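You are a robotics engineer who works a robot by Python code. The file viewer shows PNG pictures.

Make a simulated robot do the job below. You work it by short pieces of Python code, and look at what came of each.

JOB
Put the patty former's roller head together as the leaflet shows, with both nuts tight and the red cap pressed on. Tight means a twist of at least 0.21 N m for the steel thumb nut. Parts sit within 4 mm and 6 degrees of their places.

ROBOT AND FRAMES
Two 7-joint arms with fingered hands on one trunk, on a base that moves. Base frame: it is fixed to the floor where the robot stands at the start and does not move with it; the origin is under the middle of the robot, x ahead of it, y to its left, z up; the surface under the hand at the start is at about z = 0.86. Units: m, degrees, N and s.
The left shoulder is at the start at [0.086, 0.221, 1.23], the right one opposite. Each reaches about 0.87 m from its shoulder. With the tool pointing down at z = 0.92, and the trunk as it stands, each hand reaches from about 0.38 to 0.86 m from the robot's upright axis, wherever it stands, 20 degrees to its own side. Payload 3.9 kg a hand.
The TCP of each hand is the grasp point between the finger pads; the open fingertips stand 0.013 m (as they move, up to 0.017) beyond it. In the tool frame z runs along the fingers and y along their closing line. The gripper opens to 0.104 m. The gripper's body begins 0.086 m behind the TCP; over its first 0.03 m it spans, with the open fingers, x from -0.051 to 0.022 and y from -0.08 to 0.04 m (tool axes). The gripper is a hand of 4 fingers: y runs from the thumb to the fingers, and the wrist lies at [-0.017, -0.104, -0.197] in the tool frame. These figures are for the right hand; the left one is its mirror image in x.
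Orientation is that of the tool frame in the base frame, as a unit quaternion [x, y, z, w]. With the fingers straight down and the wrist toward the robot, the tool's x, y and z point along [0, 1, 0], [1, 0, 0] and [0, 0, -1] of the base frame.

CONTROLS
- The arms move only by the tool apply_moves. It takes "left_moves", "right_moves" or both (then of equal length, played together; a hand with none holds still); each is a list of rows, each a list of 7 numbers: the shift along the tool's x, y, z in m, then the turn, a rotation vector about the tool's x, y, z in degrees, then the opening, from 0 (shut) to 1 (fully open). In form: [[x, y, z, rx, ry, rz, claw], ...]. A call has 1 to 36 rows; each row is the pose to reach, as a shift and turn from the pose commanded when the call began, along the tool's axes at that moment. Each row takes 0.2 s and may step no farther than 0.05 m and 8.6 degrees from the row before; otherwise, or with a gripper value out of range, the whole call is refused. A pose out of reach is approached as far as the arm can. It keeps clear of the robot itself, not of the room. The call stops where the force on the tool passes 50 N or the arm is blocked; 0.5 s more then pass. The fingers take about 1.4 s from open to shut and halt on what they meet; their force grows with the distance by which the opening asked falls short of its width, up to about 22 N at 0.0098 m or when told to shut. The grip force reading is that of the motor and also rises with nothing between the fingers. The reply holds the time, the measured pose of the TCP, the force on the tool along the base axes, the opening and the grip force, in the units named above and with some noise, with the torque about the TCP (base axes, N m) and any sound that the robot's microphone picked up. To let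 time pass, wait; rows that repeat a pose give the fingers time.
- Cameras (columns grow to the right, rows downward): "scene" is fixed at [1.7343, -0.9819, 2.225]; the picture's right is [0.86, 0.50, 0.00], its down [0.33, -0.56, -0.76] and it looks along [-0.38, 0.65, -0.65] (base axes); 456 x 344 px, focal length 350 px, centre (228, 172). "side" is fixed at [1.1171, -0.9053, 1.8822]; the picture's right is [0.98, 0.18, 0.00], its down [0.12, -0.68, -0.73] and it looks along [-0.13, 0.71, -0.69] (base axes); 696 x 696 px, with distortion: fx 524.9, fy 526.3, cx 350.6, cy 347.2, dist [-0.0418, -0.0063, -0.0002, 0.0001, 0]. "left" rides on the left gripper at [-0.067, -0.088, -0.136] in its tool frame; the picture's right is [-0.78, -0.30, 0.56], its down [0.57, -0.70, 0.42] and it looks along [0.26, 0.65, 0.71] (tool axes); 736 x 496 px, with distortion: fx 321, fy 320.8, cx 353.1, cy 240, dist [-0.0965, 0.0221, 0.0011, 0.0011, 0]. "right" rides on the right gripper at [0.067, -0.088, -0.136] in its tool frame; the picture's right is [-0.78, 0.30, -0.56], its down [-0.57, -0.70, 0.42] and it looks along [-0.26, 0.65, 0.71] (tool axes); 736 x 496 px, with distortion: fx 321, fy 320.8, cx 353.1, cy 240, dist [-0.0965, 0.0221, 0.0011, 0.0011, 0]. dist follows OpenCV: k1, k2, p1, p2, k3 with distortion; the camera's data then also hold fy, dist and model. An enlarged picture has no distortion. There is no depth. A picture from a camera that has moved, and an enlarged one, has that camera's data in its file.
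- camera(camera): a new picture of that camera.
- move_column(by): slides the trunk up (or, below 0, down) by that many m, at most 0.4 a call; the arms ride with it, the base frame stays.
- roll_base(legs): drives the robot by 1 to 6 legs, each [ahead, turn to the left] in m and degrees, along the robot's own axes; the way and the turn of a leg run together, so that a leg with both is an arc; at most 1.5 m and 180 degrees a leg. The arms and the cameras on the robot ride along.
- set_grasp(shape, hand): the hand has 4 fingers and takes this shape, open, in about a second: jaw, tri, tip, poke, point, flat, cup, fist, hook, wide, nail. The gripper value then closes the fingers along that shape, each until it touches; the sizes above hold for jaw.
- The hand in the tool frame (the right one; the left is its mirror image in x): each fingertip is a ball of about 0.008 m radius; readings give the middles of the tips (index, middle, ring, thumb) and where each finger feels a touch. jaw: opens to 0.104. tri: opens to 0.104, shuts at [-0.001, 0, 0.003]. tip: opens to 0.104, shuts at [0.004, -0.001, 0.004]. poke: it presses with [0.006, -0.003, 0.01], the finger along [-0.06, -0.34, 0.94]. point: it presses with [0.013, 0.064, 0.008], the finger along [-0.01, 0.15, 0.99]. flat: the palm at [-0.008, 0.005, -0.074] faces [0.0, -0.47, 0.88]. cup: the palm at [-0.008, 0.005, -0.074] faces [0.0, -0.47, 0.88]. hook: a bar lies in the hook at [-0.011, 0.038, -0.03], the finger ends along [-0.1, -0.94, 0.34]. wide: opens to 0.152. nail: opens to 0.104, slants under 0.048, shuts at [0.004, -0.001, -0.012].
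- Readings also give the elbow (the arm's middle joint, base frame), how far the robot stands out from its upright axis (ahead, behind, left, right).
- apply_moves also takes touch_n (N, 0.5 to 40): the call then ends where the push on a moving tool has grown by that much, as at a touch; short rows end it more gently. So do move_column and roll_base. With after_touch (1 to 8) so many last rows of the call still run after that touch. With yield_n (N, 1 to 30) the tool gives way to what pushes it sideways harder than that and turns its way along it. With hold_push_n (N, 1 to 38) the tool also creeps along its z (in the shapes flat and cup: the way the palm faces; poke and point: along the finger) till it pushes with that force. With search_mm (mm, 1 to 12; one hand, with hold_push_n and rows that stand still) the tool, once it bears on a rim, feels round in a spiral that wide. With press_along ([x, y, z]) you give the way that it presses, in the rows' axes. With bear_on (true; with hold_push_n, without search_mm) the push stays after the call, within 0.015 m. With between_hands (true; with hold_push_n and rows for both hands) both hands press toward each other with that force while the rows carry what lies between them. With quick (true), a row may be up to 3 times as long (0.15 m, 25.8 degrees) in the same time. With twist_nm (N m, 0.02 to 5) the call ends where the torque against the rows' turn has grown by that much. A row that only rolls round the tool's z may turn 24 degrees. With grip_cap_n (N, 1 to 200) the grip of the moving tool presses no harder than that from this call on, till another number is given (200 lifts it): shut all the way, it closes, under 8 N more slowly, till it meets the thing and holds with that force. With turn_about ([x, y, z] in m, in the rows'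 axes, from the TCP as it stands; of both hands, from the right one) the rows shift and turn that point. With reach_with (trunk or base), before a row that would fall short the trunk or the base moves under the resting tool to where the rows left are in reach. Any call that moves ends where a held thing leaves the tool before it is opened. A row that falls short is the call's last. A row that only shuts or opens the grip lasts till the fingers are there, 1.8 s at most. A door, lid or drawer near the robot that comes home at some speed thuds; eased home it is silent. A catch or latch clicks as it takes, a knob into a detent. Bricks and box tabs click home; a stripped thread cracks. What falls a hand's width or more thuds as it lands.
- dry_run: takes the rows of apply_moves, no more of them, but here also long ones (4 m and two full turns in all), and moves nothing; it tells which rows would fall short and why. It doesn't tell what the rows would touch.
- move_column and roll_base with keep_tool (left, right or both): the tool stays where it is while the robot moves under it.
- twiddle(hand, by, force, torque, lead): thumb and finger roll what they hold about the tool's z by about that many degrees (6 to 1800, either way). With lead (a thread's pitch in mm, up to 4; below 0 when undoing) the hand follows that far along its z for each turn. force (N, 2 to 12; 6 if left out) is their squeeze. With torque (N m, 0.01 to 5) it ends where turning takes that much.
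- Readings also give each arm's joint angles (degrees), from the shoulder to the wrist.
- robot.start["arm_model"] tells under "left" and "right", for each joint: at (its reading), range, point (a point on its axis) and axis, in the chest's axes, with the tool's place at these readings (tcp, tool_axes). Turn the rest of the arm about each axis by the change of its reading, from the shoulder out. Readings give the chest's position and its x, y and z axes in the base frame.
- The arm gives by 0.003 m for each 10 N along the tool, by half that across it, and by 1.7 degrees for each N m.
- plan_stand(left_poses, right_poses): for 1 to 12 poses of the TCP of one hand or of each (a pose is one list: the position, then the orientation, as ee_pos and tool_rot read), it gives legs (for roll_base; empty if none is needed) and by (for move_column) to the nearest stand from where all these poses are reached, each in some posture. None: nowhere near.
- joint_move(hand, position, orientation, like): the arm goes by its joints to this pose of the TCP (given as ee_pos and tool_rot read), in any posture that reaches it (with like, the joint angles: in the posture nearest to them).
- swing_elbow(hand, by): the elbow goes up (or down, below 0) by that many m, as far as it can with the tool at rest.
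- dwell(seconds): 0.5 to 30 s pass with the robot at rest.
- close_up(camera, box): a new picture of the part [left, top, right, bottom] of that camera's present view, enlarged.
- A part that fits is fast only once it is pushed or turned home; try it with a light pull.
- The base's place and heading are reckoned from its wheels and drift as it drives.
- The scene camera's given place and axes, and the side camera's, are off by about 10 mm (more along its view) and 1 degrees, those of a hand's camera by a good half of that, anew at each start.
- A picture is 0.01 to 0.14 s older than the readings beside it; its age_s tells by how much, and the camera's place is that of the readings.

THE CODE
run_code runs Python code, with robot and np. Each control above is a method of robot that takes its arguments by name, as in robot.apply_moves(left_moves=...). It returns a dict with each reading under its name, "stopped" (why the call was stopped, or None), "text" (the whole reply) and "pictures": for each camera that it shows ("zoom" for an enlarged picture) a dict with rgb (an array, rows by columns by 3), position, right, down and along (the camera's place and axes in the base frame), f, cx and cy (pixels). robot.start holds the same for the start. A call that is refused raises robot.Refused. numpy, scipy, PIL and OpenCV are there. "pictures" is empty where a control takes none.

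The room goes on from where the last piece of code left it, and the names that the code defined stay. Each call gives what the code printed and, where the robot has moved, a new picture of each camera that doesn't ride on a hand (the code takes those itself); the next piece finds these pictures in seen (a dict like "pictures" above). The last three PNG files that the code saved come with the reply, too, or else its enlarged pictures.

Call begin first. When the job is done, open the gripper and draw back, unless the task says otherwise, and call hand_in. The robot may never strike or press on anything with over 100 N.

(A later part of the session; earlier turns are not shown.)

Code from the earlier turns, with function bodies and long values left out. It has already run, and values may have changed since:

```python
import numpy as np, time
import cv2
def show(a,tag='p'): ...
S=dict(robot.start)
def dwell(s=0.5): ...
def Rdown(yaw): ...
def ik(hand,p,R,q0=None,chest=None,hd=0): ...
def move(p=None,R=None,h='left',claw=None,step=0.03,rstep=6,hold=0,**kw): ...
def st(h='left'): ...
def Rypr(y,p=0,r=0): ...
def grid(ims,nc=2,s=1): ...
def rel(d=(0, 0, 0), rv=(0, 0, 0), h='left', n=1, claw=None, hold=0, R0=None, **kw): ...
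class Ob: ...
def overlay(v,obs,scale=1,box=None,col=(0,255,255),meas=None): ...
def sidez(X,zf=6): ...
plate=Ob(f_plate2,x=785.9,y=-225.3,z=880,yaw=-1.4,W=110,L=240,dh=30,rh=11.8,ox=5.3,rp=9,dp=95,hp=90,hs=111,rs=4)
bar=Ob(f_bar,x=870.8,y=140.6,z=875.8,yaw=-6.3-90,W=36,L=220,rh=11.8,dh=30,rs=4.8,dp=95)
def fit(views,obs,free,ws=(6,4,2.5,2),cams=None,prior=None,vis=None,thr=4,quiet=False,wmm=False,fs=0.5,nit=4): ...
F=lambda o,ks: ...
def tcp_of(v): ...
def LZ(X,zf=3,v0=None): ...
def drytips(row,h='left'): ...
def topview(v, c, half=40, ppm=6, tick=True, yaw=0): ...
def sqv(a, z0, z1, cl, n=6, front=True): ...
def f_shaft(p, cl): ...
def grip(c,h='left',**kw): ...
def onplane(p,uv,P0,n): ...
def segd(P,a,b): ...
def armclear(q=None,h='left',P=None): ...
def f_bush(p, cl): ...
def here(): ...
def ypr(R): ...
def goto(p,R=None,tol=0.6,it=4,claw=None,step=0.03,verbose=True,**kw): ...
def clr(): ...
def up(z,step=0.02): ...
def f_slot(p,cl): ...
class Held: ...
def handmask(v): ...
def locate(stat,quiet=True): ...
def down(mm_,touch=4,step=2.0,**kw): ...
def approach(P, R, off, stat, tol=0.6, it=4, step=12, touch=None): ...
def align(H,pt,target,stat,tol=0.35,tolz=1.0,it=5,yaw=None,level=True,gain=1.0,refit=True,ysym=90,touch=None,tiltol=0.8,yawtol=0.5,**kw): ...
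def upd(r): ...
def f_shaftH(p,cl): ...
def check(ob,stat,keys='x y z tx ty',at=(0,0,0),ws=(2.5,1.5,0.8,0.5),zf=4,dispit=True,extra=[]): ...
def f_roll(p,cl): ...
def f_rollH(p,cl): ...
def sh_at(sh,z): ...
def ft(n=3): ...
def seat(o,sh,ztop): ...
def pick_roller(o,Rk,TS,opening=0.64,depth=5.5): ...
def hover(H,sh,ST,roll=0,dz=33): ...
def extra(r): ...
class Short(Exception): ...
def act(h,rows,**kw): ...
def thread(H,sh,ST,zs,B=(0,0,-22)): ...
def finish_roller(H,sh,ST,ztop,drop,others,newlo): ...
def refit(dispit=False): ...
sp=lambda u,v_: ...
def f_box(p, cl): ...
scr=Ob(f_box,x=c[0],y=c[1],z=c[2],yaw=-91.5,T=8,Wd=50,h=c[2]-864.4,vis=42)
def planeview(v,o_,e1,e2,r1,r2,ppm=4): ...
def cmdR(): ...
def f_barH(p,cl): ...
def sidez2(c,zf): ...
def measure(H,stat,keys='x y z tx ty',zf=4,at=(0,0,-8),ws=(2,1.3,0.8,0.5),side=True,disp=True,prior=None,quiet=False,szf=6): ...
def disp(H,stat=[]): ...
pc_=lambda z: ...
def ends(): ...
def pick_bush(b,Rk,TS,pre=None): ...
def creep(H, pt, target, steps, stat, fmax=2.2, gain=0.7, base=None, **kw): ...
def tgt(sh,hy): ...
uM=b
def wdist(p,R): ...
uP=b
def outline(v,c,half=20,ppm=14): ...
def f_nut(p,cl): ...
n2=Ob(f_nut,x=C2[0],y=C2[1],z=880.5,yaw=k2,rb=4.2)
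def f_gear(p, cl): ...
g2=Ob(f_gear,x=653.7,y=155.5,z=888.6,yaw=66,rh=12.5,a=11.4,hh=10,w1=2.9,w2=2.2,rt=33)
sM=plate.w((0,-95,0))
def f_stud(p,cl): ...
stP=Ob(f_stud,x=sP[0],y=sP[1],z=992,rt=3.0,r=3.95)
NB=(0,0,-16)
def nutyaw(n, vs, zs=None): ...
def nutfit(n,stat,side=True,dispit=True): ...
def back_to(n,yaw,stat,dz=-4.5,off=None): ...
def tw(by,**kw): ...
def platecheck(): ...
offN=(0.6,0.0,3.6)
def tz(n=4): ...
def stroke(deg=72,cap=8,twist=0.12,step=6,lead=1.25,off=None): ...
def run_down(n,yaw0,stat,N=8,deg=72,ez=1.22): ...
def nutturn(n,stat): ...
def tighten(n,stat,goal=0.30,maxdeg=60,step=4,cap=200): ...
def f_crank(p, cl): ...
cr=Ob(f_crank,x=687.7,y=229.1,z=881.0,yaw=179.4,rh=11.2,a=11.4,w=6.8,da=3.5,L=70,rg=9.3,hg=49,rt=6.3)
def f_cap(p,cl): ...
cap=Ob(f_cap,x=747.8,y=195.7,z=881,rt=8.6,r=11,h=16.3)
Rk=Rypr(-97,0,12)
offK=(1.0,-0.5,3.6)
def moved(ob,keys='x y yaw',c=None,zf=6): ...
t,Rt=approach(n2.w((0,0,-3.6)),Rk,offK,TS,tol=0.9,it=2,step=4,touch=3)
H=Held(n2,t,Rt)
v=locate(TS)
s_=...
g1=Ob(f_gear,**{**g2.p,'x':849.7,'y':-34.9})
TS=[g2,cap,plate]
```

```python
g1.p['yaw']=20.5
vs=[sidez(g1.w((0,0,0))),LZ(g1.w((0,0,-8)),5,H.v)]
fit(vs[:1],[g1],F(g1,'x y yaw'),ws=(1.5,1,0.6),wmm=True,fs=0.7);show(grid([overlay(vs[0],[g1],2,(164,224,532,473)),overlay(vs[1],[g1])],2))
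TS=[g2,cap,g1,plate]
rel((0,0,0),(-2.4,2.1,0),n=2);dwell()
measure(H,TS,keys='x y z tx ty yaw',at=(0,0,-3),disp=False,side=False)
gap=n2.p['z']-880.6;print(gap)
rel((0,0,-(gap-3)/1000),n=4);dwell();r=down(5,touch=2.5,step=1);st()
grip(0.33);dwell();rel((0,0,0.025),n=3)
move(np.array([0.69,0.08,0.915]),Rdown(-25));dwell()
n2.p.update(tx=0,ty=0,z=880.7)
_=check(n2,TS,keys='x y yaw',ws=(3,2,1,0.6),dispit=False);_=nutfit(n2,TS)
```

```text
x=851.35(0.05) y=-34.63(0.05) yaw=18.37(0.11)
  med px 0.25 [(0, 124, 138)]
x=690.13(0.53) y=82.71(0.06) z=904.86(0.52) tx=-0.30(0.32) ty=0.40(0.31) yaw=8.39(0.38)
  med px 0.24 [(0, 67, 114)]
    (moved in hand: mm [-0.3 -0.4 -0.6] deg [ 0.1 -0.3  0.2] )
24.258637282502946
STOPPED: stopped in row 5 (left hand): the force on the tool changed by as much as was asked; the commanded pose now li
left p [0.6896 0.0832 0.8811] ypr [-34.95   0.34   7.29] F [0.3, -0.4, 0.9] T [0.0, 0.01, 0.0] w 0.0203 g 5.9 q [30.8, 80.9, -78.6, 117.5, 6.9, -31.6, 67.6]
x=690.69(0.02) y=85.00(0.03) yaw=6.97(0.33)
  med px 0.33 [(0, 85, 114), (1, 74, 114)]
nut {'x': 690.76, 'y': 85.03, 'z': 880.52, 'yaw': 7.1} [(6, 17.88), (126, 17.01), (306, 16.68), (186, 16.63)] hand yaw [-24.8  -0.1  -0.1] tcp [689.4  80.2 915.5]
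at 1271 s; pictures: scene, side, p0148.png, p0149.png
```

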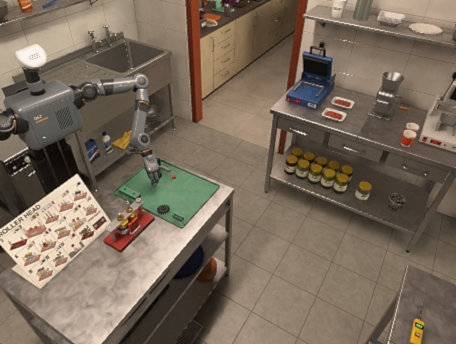

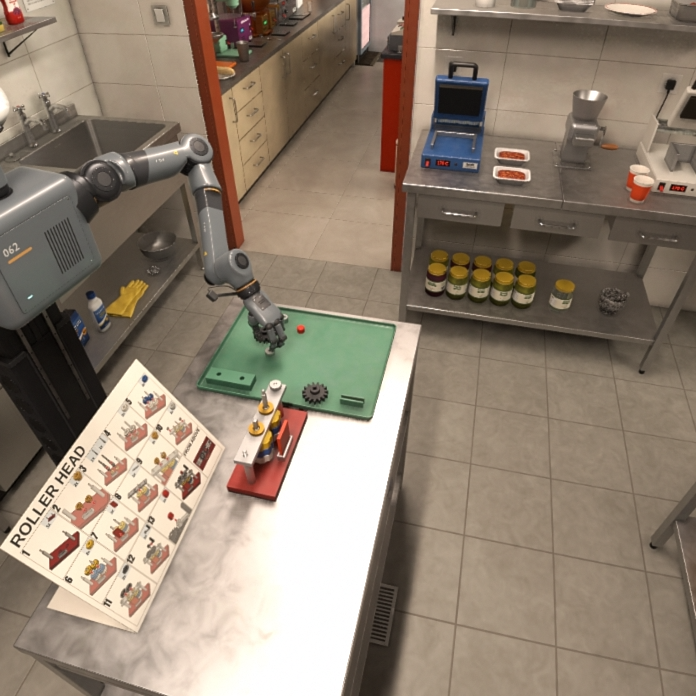

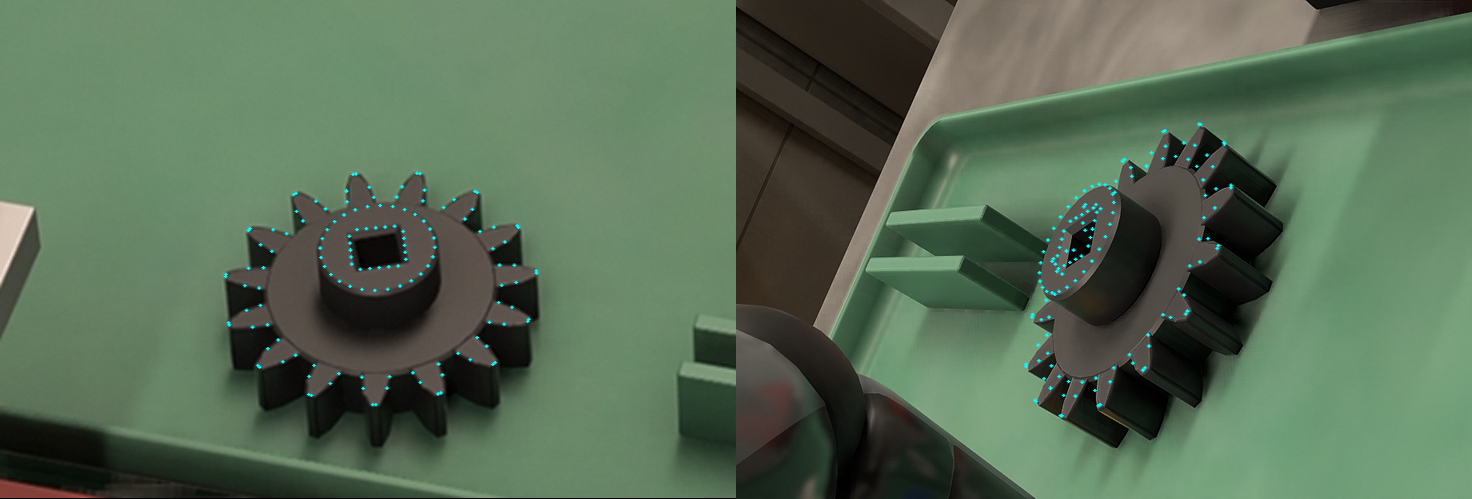

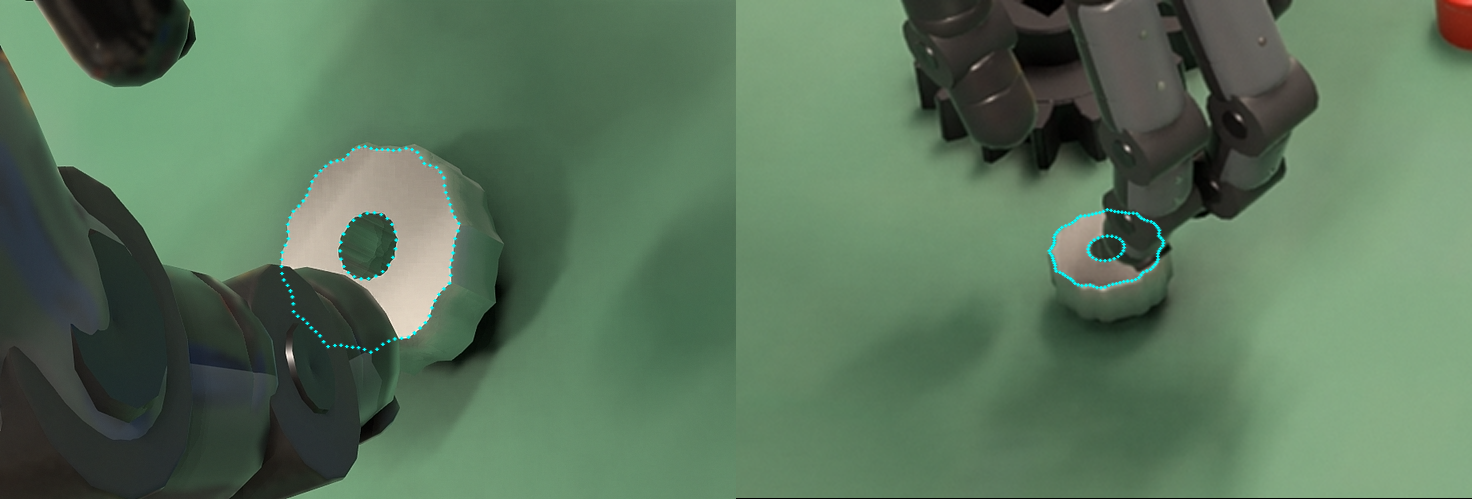

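```python
Rk=Rdown(-25);TS=[g2,cap,g1,n2]
approach(n2.w((0,0,10)),Rk,(0.8,0.3,3.6),TS,tol=1.0,it=2)
t,Rt=approach(n2.w((0,0,-4.3)),Rk,(0.8,0.3,3.6),TS,tol=0.7,touch=3.5,step=6)
H=Held(n2,t,Rt);print(H.d)
if abs(H.d[2]+0.7)<1.5 and np.linalg.norm(H.d[:2])<3.5:
    grip(0.0,grip_cap_n=8);dwell();print(S['left_gripper_width'],S['left_grasp_force'],S.get('left_touch'))
    rel((0,0,0.02),n=3);dwell();st()
    measure(H,[g2,cap,g1],keys='x y z tx ty yaw',at=(0,0,-3));print(H.d,n2.p)
```

```text
approach err [-0.91  0.38 -0.44] [-24.8  -0.1  -0.1] F [0.06, -0.3, -0.19] n 2
approach err [-0.06 -0.24 -0.23] [-24.8  -0.1  -0.1] F [-0.26, -0.37, -0.38] n 3
[ 0.5543  0.3541 -0.4695]
0.0212 6.2 [[-0.0064, 0.0112, 0.0045], [0.0072, 0.0098, 0.0045], None, [-0.0009, -0.0137, 0.0018]]
left p [0.6916 0.0833 0.9003] ypr [-24.75  -0.19  -0.12] F [0.3, -0.2, -0.5] T [-0.01, 0.02, -0.03] w 0.0184 g 7.9 q [28.1, 83.7, -73.7, 120.2, 11.4, -32.0, 75.8]
x=690.77(0.05) y=83.82(0.03) z=899.83(0.06) tx=3.89(0.29) ty=-1.12(0.19) yaw=10.45(0.33)
  med px 0.38 [(0, 72, 114), (1, 65, 114)]
    (moved in hand: mm [-1.  -0.1  0.4] deg [ 0.4  4.  -3.3] )
[-0.434   0.2505 -0.0223] {'yaw': 10.446763117345792, 'tx': 3.8943810572573065, 'ty': -1.1165003793707169, 'x': 690.7743056096666, 'y': 83.82308570338911, 'z': 899.829242852419, 'rb': 4.142011291112716}
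at 1280 s; pictures: scene, side, p0150.png
```

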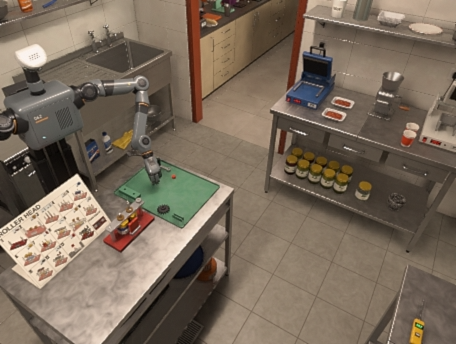

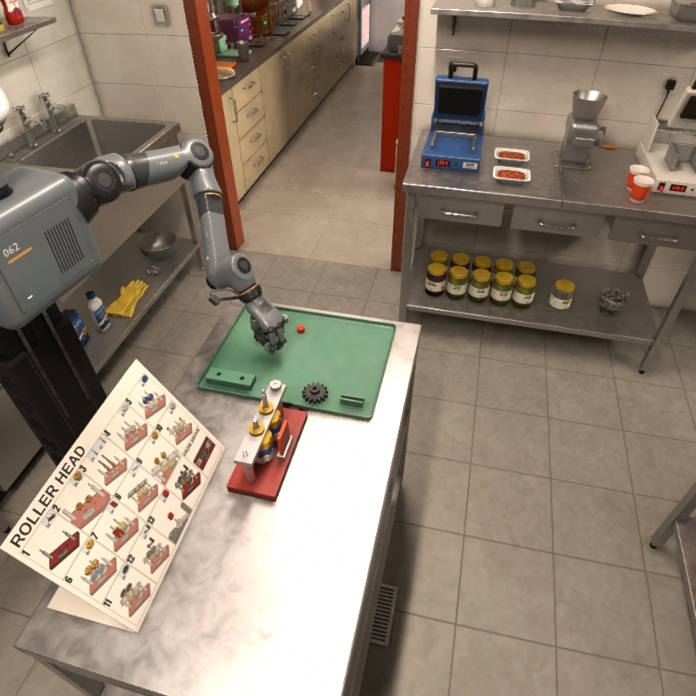

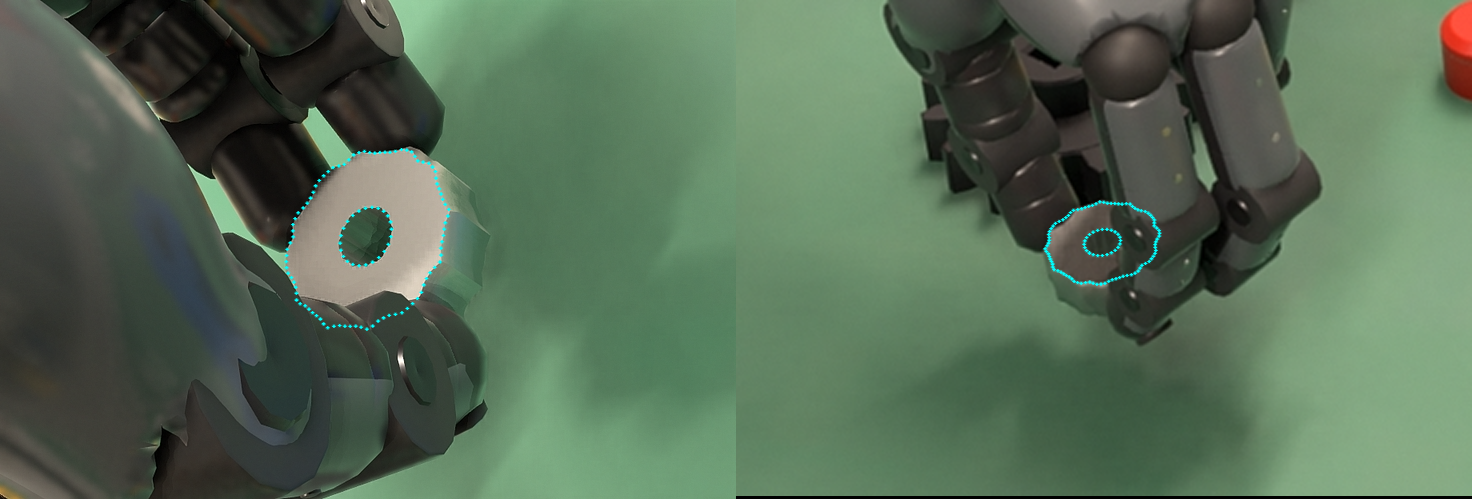

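```python
q0=np.array([69,47,-85,104,36,-75,101.])
for yw in (8,0,-20,-40,-60):
    q,e=ik('left',np.array([0.7835,-0.3205,0.993]),Rdown(yw),q0=q0);q0=q;print(yw,round(e,2),q.round(0),armclear(q))
move(np.array([0.72,0.06,0.97]),Rdown(-25))
move(np.array([0.77,-0.02,1.09]),Rdown(-20))
move(np.array([0.785,-0.19,1.10]),Rdown(-5));dwell();clr()
move(np.array([0.785,-0.322,1.09]),Rdown(-2));dwell();clr();st()
```

```text
8 0.0 [ 78.   8. -86.  64.  44. -78. 101.] {'fore': np.float64(0.136), 'wrist': np.float64(0.157), 'cam': np.float64(0.152), 'elbow': array([0.56, 0.01, 1.25]), 'j6': array([ 0.68, -0.32,  1.19])}
0 0.0 [ 78.  11. -87.  68.  43. -73.  96.] {'fore': np.float64(0.141), 'wrist': np.float64(0.158), 'cam': np.float64(0.143), 'elbow': array([0.57, 0.02, 1.26]), 'j6': array([ 0.68, -0.3 ,  1.19])}
-20 0.0 [ 77.  18. -88.  75.  44. -60.  80.] {'fore': np.float64(0.158), 'wrist': np.float64(0.167), 'cam': np.float64(0.127), 'elbow': array([0.58, 0.06, 1.26]), 'j6': array([ 0.69, -0.27,  1.19])}
-40 0.0 [ 78.  23. -89.  77.  51. -47.  59.] {'fore': np.float64(0.181), 'wrist': np.float64(0.187), 'cam': np.float64(0.122), 'elbow': array([0.58, 0.08, 1.27]), 'j6': array([ 0.71, -0.24,  1.19])}
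-60 0.0 [ 78.  24. -86.  74.  68. -39.  27.] {'fore': np.float64(0.208), 'wrist': np.float64(0.215), 'cam': np.float64(0.129), 'elbow': array([0.58, 0.08, 1.27]), 'j6': array([ 0.75, -0.22,  1.19])}
leaflet 0.235 0.235 0.19 shafts 0.256 0.29 0.287 elbow [0.58 0.17 1.29]
leaflet 0.203 0.221 0.193 shafts 0.257 0.368 0.368 elbow [0.58 0.03 1.29]
left p [ 0.7844 -0.3206  1.0911] ypr [-1.95  0.32 -0.17] F [-0.5, -0.1, -0.3] T [0.0, 0.01, -0.01] w 0.0176 g 7.8 q [81.2, 16.0, -76.0, 75.4, 45.4, -81.8, 88.5]
at 1287 s; pictures: scene, side
```

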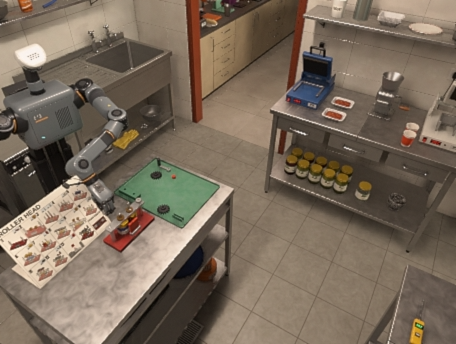

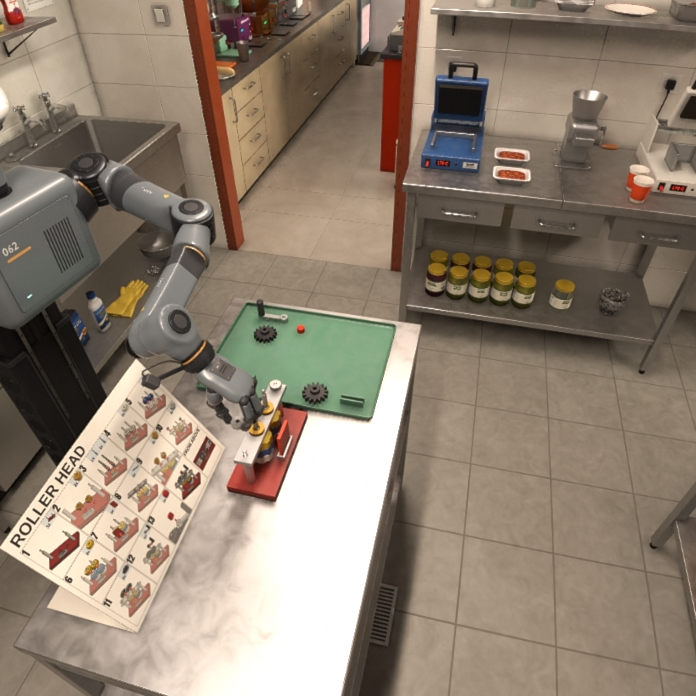

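```python
rel((0,0,-0.048),n=4);dwell()
ST=[plate,bar,scr,uM,uP]
KW=dict(keys='x y z tx ty yaw',at=(0,0,-12))
measure(H,ST,**KW,disp=False);measure(H,ST,**KW,ws=(0.8,0.5,0.4))
stM=Ob(f_stud,**{**stP.p,'x':sM[0],'y':sM[1]});c=stM.w((0,0,-2));vs=[LZ(c,5,H.v),sidez(c)]
fit(vs,[stM],F(stM,'x y z'),ws=(1,0.6,0.4),wmm=True,fs=0.7)
show(grid([overlay(vs[0],[stM]),overlay(vs[1],[stM],2.8,(216,260,479,438))],2))
print(n2.p,H.d,sM);show(overlay(H.v,ST))
```

```text
x=785.81(0.04) y=-321.18(0.04) z=1041.81(0.06) tx=2.24(0.23) ty=2.32(0.25) yaw=32.95(0.38)
  med px 0.63 [(0, 61, 114), (1, 70, 114)]
    (moved in hand: mm [ 0.3 -0.  -0.1] deg [ 1.5 -1.7  0.4] )
x=785.78(0.04) y=-321.23(0.04) z=1041.85(0.05) tx=1.99(0.21) ty=2.31(0.21) yaw=32.75(0.34)
  med px 0.59 [(0, 67, 114), (1, 62, 114)]
x=783.28(0.05) y=-320.21(0.04) z=991.95(0.11)
  med px 0.22 [(0, 28, 28), (1, 19, 28)]
{'yaw': 32.751365553400234, 'tx': 1.993670078695501, 'ty': 2.314439838561167, 'x': 785.7755969703819, 'y': -321.22769590510376, 'z': 1041.8544972276834, 'rb': 4.142011291112716} [-0.1473  0.2139 -0.1561] [ 783.4565 -320.4948  882.4076]
at 1289 s; pictures: scene, side, p0151.png, p0152.png, p0153.png
```

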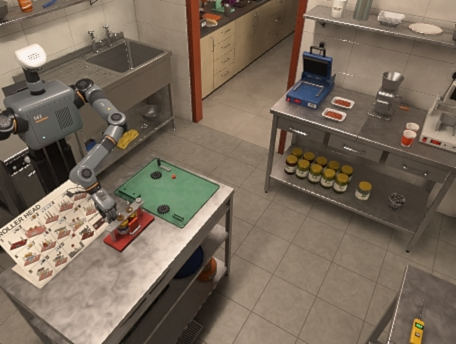

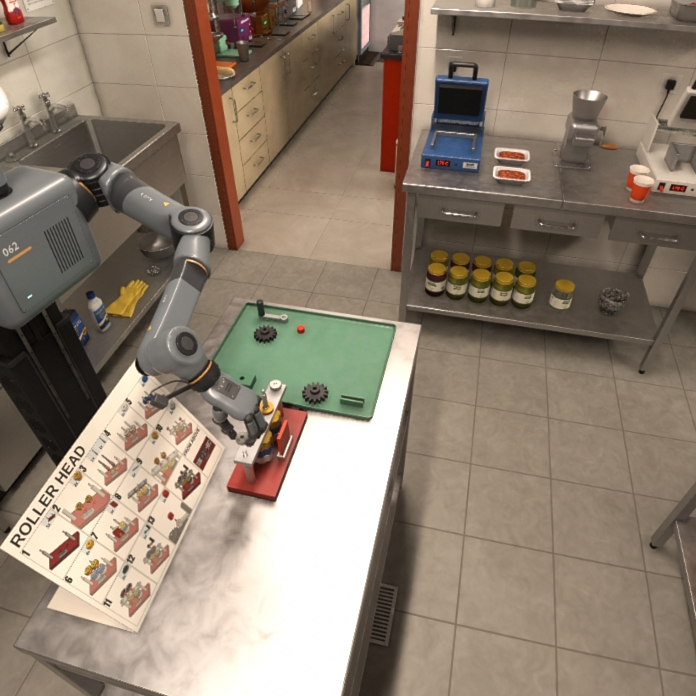

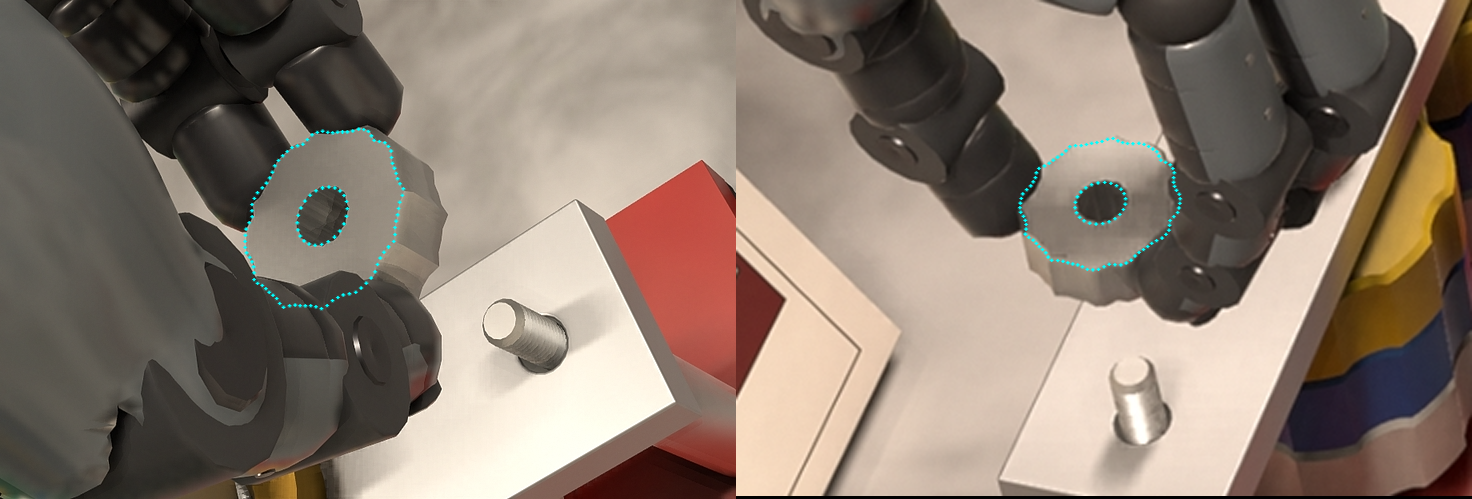

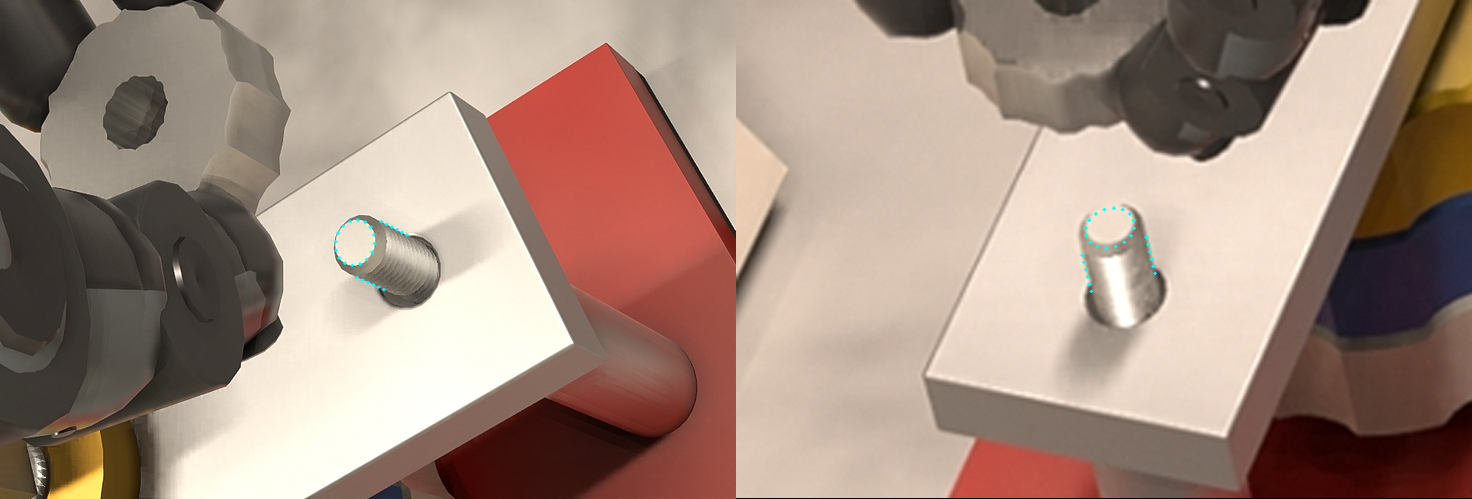

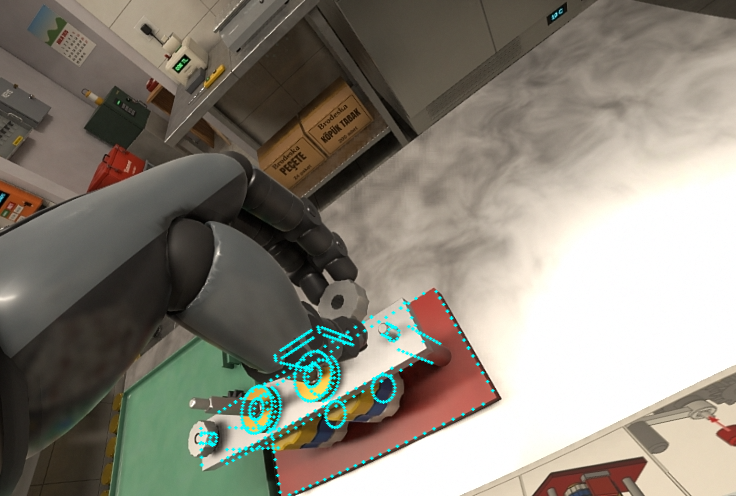

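```python
rel((0,0,-0.015),(-2.2,-1.8,0),n=3);dwell()
measure(H,ST,**KW,ws=(1.2,0.8,0.5),disp=False)
KS=dict(keys='x y z tx ty yaw',at=(0,0,-12),prior=dict(x=2,y=2,z=2,tx=0.3,ty=0.3,yaw=4),ws=(1.2,0.8,0.5))
e=align(H,NB,stM.w((0,0,3)),ST,tol=0.4,tolz=0.8,it=5,gain=0.85,tiltol=1.8,**KS)
dwell(1.0);F0=np.array(S['left_mean force']);print(F0)
if np.linalg.norm(e[:2])<0.8:
    r=creep(H,NB,lambda z:stM.w((0,0,0))[:2],[2,1.5,1.5,1.5,2,2,1.5,1,1,1,1],ST,fmax=1.5,base=F0,gain=0.55,**KS)
st();disp(H,[stM]);print(H.d)
```

```text
x=786.79(0.03) y=-322.64(0.03) z=1027.17(0.05) tx=0.06(0.23) ty=0.40(0.23) yaw=34.56(0.34)
  med px 0.57 [(0, 74, 114), (1, 77, 114)]
    (moved in hand: mm [-0.6 -0.1  0.1] deg [-0.3  0.2 -1.8] )
  0 err [ -3.4    2.41 -16.22] rot [-0.09 -0.41  0.  ] F [0.26, -0.1, -0.4]
    (moved in hand: mm [ 0.5 -0.   0.1] deg [-0.1  0.   1.7] )
  1 err [-2.49 -0.47 -2.3 ] rot [-0.21 -0.24  0.  ] F [-0.36, -0.34, -0.28]
  2 err [ 0.08  0.14 -1.23] rot [-0.22 -0.16  0.  ] F [0.31, 0.6, -0.45]
  3 err [ 1.16  0.43 -0.45] rot [-0.21 -0.19  0.  ] F [-0.07, 0.5, -0.36]
  4 err [ 0.17  0.21 -0.03] rot [-0.33 -0.11  0.  ] F [-0.07, 0.02, -0.68]
[ 0.14 -0.1  -0.6 ]
  z 993.3 off [-0.55 -0.97] tilt [0.3 0.1] yaw 32.8 dF [-0.2  0.3  0.2]
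  z 992.0 off [-0.1   0.13] tilt [0.4 0.2] yaw 32.6 dF [-0.1  0.2 -0.1]
  z 990.9 off [0.71 0.08] tilt [0.4 0.2] yaw 33.0 dF [-0.2  0.6  1.4]
  z 988.5 off [ 0.44 -0.06] tilt [0.5 0.3] yaw 32.7 dF [-0.8  0.6  0.1]
  z 986.0 off [0.33 0.55] tilt [0.3 0.1] yaw 32.3 dF [0.3 0.3 0. ]
  z 983.5 off [-0.33 -0.16] tilt [ 0.3 -0.1] yaw 32.4 dF [-0.3  0.1  0.2]
  z 982.5 off [-0.17  0.05] tilt [0.6 0.2] yaw 32.9 dF [ 1.2 -0.6  0.5]
  z 982.5 off [-0.21  0.05] tilt [0.8 0.3] yaw 32.9 dF [ 1.6 -1.4  3.1]
left p [ 0.7829 -0.3205  0.9994] ypr [-1.91 -1.58 -2.32] F [2.1, -1.0, 2.9] T [-0.01, -0.02, -0.01] w 0.0168 g 8.2 q [74.6, 14.2, -83.8, 72.5, 37.9, -72.5, 95.5]
[-0.6793  0.5176 -0.4093]
at 1304 s; pictures: scene, side, p0154.png
```

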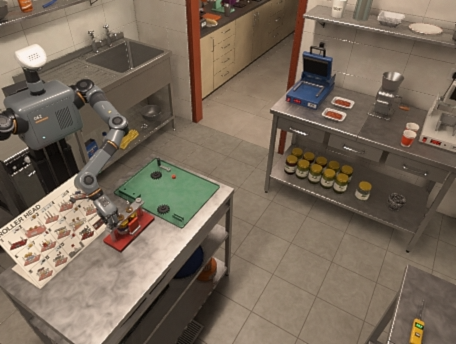

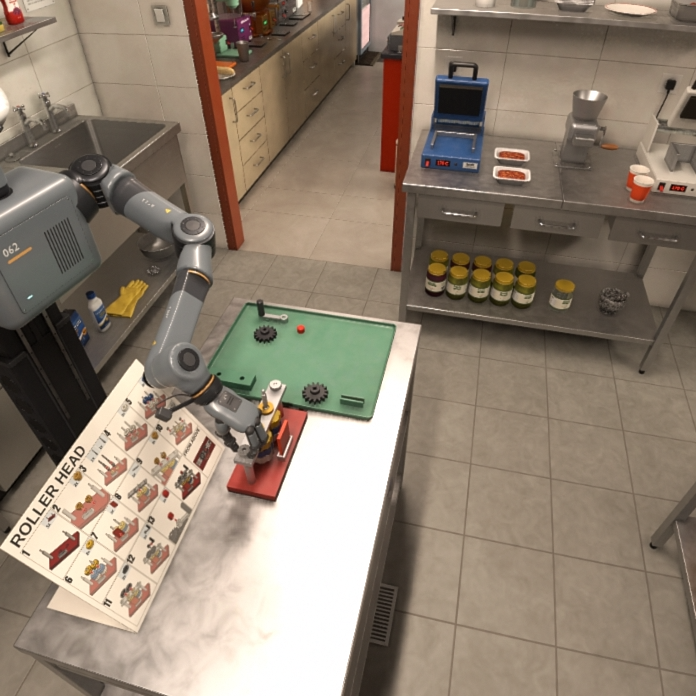

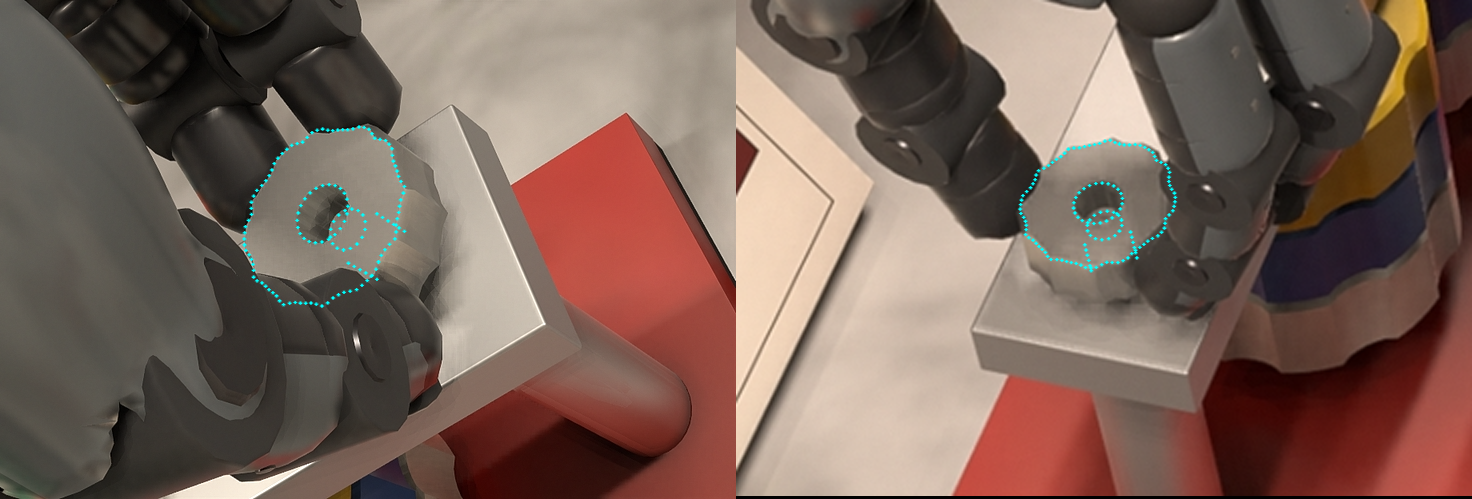

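```python
rel((-0.0004,0.0003,0.0003),n=1);dwell()
r=rel((0,0,-0.0002),(0,0,-56),n=12,turn_about=list(map(float,H.d/1000)),twist_nm=0.15);dwell();st();clr()
grip(0.33);dwell()
n2.p.update(tx=0,ty=0,x=stM.p['x']-0.2,y=stM.p['y']-0.1,z=998.4)
back_to(n2,5,ST,dz=-4.5,off=offN);_=nutfit(n2,ST);clr()
run_down(n2,5,ST,N=6,deg=64);_=platecheck();clr()
```

```text
left p [ 0.7844 -0.3205  0.9993] ypr [-57.56  -1.42  -2.08] F [-0.2, -0.8, -0.1] T [0.02, 0.01, 0.05] w 0.0181 g 7.9 q [77.6, 25.6, -85.7, 75.9, 67.1, -37.6, 30.6]
leaflet 0.211 0.216 0.132 shafts 0.197 0.254 0.252 elbow [0.59 0.09 1.27]
approach err [-0.44 -0.15 -0.04] [ 5.1 -0.4 -0.2] F [-0.27, -0.2, 0.34] n 1
nut {'x': 783.23, 'y': -320.28, 'z': 998.24, 'yaw': 337.5} [(338, 19.63), (278, 17.86), (38, 17.85), (98, 17.72)] hand yaw [ 5.1 -0.4 -0.2] tcp [ 783.6 -320.8  997.5]
leaflet 0.138 0.159 0.152 shafts 0.208 0.321 0.321 elbow [0.56 0.01 1.25]
stroke 5->-59 w 0.0186 Fgrip [-1.04, -0.31, 0.2] Fend [-1.38, -1.05, 0.02] T [0.0, -0.01, 0.02] g 5.2
approach err [0.11 0.22 0.32] [ 5.1  0.2 -0. ] F [-0.01, -0.32, -0.03] n 1
nut {'x': 783.28, 'y': -320.27, 'z': 998.14, 'yaw': 275.7} [(276, 19.22), (36, 17.84), (156, 17.55), (216, 17.55)] hand yaw [5.1 0.2 0. ] tcp [ 783.2 -321.1  997. ]
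  turned 62 elbow [0.5612, 0.0114, 1.2465]
stroke 5->-59 w 0.0192 Fgrip [-0.84, 0.03, 0.08] Fend [-2.15, -1.02, 0.22] T [-0.02, 0.01, -0.02] g 8.1
approach err [-0.16  0.07  0.16] [ 5.4 -0.  -0.1] F [0.1, -0.05, 0.35] n 1
nut {'x': 783.23, 'y': -320.25, 'z': 997.89, 'yaw': 214.86} [(214, 19.25), (274, 17.89), (334, 17.82), (34, 17.6)] hand yaw [ 5.4 -0.  -0.1] tcp [ 783.5 -320.9  997.1]
  turned 61 elbow [0.5639, 0.0129, 1.2505]
stroke 5->-59 w 0.0183 Fgrip [-1.35, -0.09, -0.11] Fend [-0.15, -0.07, 0.1] T [0.0, -0.03, 0.0] g 8.8
approach err [-0.48  0.11 -0.29] [ 4.8  0.1 -0. ] F [-0.18, -0.34, 0.25] n 1
nut {'x': 783.24, 'y': -320.27, 'z': 997.64, 'yaw': 152.3} [(152, 19.5), (272, 18.23), (32, 17.95), (92, 17.67)] hand yaw [4.8 0.1 0. ] tcp [ 783.8 -321.   997.3]
  turned 63 elbow [0.5609, 0.0139, 1.2516]
stroke 5->-59 w 0.0181 Fgrip [0.53, -0.54, 0.98] Fend [1.15, -1.56, 0.74] T [-0.01, 0.01, 0.0] g 5.1
approach err [ 0.03  0.27 -0.62] [4.8 0.  0.1] F [-0.06, 0.23, -0.08] n 0
nut {'x': 783.28, 'y': -320.26, 'z': 997.39, 'yaw': 90.91} [(90, 19.7), (30, 18.41), (150, 18.32), (210, 18.21)] hand yaw [4.8 0.  0.1] tcp [ 783.2 -321.2  997.4]
  turned 61 elbow [0.5647, 0.0113, 1.2545]
stroke 5->-59 w 0.0196 Fgrip [-1.11, 0.45, 0.1] Fend [-0.49, 1.09, -0.1] T [-0.04, -0.02, 0.01] g 7.7
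approach err [-0.11  0.15 -0.53] [ 4.8 -0.3 -0.3] F [0.2, 0.3, -0.34] n 0
nut {'x': 783.29, 'y': -320.26, 'z': 997.3, 'yaw': 28.75} [(28, 19.7), (148, 18.01), (268, 17.96), (328, 17.77)] hand yaw [ 4.8 -0.3 -0.2] tcp [ 783.4 -321.   997.1]
  turned 62 elbow [0.5644, 0.0137, 1.2543]
stroke 5->-59 w 0.0191 Fgrip [1.41, 0.41, 0.65] Fend [0.69, -1.23, -0.13] T [0.02, 0.02, 0.0] g 5.2
approach err [ 0.2   0.35 -0.35] [ 5.  -0.2 -0.5] F [-0.12, -0.03, -0.1] n 0
nut {'x': 783.24, 'y': -320.32, 'z': 997.16, 'yaw': 330.52} [(330, 19.45), (210, 18.11), (90, 17.91), (270, 17.87)] hand yaw [ 5.  -0.2 -0.5] tcp [ 783.2 -321.2  996.7]
  turned 58 elbow [0.5621, 0.0167, 1.253]
plate shift [-0.05, -0.03, 0.0]
leaflet 0.139 0.157 0.149 shafts 0.212 0.319 0.319 elbow [0.56 0.01 1.26]
at 1379 s; pictures: scene, side, p0155.png
```

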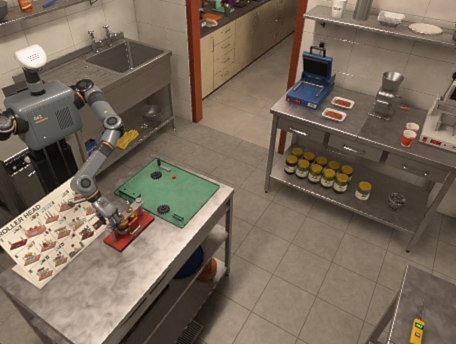

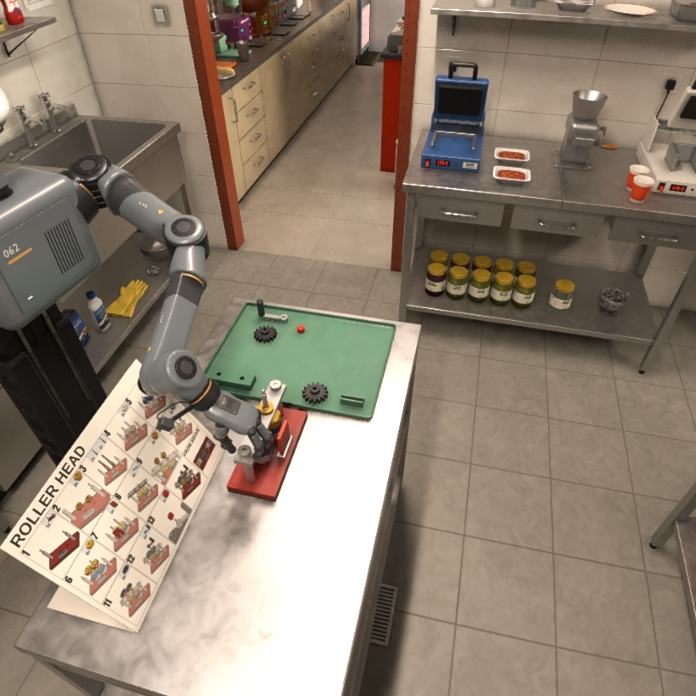

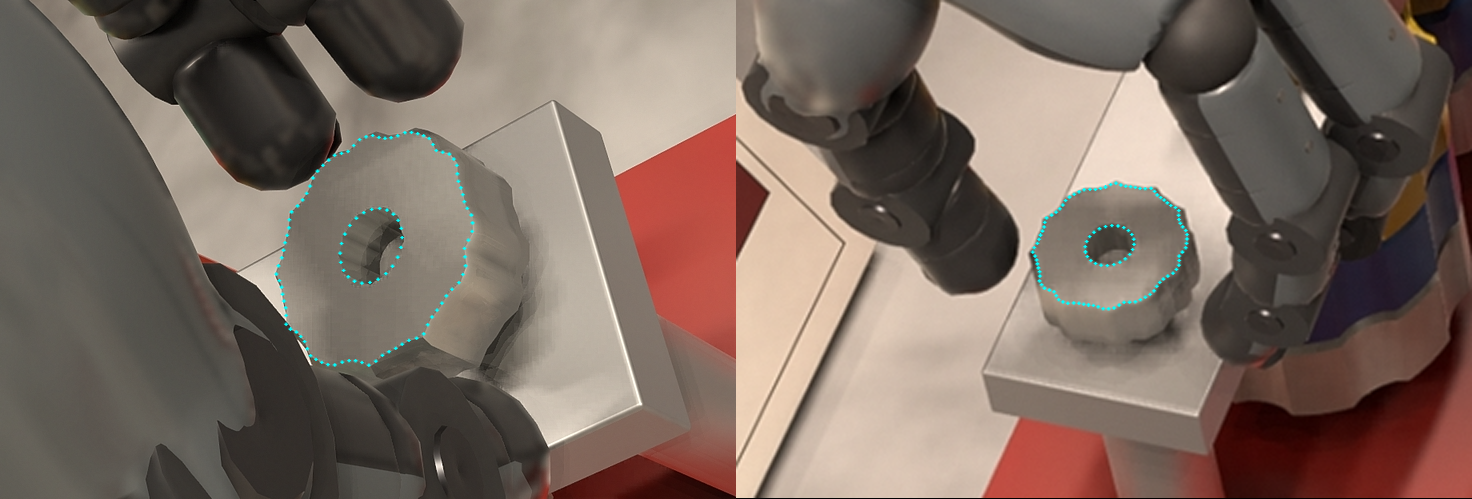

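```python
done=run_down(n2,5,ST,N=10,deg=66);print(done);_=platecheck();clr()
```

```text
stroke 5->-61 w 0.0199 Fgrip [0.53, -0.21, 0.48] Fend [-2.04, -1.22, -0.12] T [-0.01, -0.03, 0.02] g 8.1
approach err [ 0.42 -0.13 -0.15] [ 4.9 -0.   0.2] F [-0.06, -0.35, 0.08] n 1
nut {'x': 783.3, 'y': -320.33, 'z': 996.73, 'yaw': 267.74} [(268, 19.84), (208, 18.49), (28, 18.38), (328, 18.28)] hand yaw [ 4.9 -0.   0.2] tcp [ 782.9 -320.8  996.4]
  turned 63 elbow [0.5661, 0.0135, 1.2588]
stroke 5->-61 w 0.0211 Fgrip [-0.45, -0.51, -0.41] Fend [-0.42, 0.06, 0.58] T [0.0, -0.02, 0.0] g 8.0
approach err [-0.29 -0.27 -0.14] [ 4.9  0.2 -0.2] F [-0.05, 0.01, 0.21] n 1
nut {'x': 783.23, 'y': -320.31, 'z': 996.64, 'yaw': 204.74} [(204, 19.43), (264, 18.52), (24, 18.38), (324, 18.26)] hand yaw [ 4.9  0.2 -0.2] tcp [ 783.6 -320.7  996. ]
  turned 63 elbow [0.566, 0.0122, 1.2605]
stroke 5->-61 w 0.0197 Fgrip [-0.14, -0.88, 0.05] Fend [-0.05, 1.09, -0.07] T [-0.01, 0.01, 0.0] g 7.8
approach err [-0.01 -0.32  0.15] [ 5.2 -0.1  0.1] F [-0.26, 0.3, -0.36] n 1
nut {'x': 783.21, 'y': -320.23, 'z': 996.35, 'yaw': 143.07} [(144, 19.04), (352, 17.64), (22, 17.58), (84, 17.53)] hand yaw [ 5.2 -0.1  0.1] tcp [ 783.3 -320.6  995.6]
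  turned 62 elbow [0.566, 0.0099, 1.2638]
stroke 5->-61 w 0.0199 Fgrip [-2.21, 0.67, 0.17] Fend [-1.9, 0.42, -0.13] T [-0.01, 0.04, 0.03] g 8.3
approach err [1.18 0.38 0.64] [ 4.9  0.1 -0.1] F [0.08, 0.29, -0.39] n 3
nut {'x': 783.32, 'y': -320.25, 'z': 996.2, 'yaw': 78.75} [(78, 18.61), (18, 17.87), (198, 17.4), (318, 17.32)] hand yaw [ 4.9  0.1 -0.1] tcp [ 782.1 -321.2  994.8]
  turned 64 elbow [0.5641, 0.0105, 1.2631]
stroke 5->-61 w 0.0203 Fgrip [-1.89, 0.52, 0.01] Fend [-1.97, 0.98, -0.11] T [0.01, 0.02, 0.0] g 7.8
approach err [-0.21  0.3   0.09] [5.  0.3 0. ] F [-0.32, -0.07, 0.27] n 1
nut {'x': 783.24, 'y': -320.21, 'z': 995.77, 'yaw': 14.96} [(14, 19.13), (254, 17.67), (134, 17.53), (314, 17.48)] hand yaw [5.  0.3 0. ] tcp [ 783.6 -321.1  995.2]
  turned 64 elbow [0.5676, 0.0116, 1.2666]
stroke 5->-61 w 0.0187 Fgrip [0.22, 0.18, 0.28] Fend [-2.57, -0.92, -0.89] T [-0.03, -0.01, 0.03] g 7.9
approach err [0.39 0.39 0.1 ] [5.  0.2 0.2] F [-0.15, -0.22, 0.2] n 2
nut {'x': 783.17, 'y': -320.42, 'z': 995.75, 'yaw': 311.65} [(312, 18.85), (252, 17.8), (12, 17.74), (190, 17.57)] hand yaw [5.  0.2 0.2] tcp [ 782.9 -321.2  994.8]
  turned 63 elbow [0.5654, 0.0108, 1.268]
stroke 5->-61 w 0.0192 Fgrip [-0.43, 0.09, 0.2] Fend [-0.9, 2.77, 0.29] T [-0.02, 0.03, 0.04] g 8.4
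approach err [ 0.25 -0.07  0.66] [ 5.2  0.2 -0.1] F [-0.01, 0.27, 0.42] n 3
nut {'x': 783.22, 'y': -320.38, 'z': 995.53, 'yaw': 248.96} [(248, 19.0), (310, 17.65), (10, 17.65), (128, 17.5)] hand yaw [ 5.2  0.2 -0.1] tcp [ 783.  -320.9  994.2]
  turned 63 elbow [0.57, 0.0104, 1.2728]
stroke 5->-61 w 0.0203 Fgrip [-1.26, -1.5, -0.49] Fend [-2.97, -0.62, -0.52] T [0.04, 0.0, 0.05] g 8.3
approach err [-0.54  0.13  0.08] [ 5.  -0.2  0.2] F [-0.1, -0.21, 0.25] n 1
nut {'x': 783.22, 'y': -320.25, 'z': 995.27, 'yaw': 183.74} [(184, 18.96), (64, 17.66), (4, 17.62), (124, 17.53)] hand yaw [ 5.  -0.2  0.2] tcp [ 783.8 -321.1  994.5]
  turned 65 elbow [0.5662, 0.0076, 1.2723]
stroke 5->-61 w 0.0174 Fgrip [1.19, -0.71, 0.59] Fend [1.07, -4.48, 0.37] T [-0.05, -0.02, 0.03] g 8.0
approach err [ 0.25  0.04 -0.03] [ 5.2 -0.5  0.3] F [0.02, -0.16, 0.22] n 1
nut {'x': 783.2, 'y': -320.28, 'z': 995.09, 'yaw': 119.04} [(120, 18.79), (238, 17.65), (60, 17.57), (298, 17.42)] hand yaw [ 5.2 -0.5  0.3] tcp [ 783.  -320.9  994.4]
  turned 65 elbow [0.5666, 0.0048, 1.2749]
stroke 5->-61 w 0.0197 Fgrip [-0.31, 0.41, -0.13] Fend [1.62, 1.05, -0.05] T [0.01, -0.03, -0.01] g 5.7
approach err [-0.36  0.26  0.47] [ 5.1 -0.2 -0.1] F [0.32, 0.08, 0.28] n 1
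nut {'x': 783.25, 'y': -320.3, 'z': 994.94, 'yaw': 58.27} [(58, 19.36), (358, 18.2), (178, 17.95), (238, 17.83)] hand yaw [ 5.1 -0.2 -0.1] tcp [ 783.6 -321.2  993.7]
  turned 61 elbow [0.5654, 0.0093, 1.2802]
False
plate shift [-0.02, -0.04, 0.01]
leaflet 0.143 0.156 0.148 shafts 0.227 0.319 0.319 elbow [0.57 0.01 1.28]
at 1498 s; pictures: scene, side, 3347_zoom.png, 3348_zoom.png, 3349_zoom.png
```

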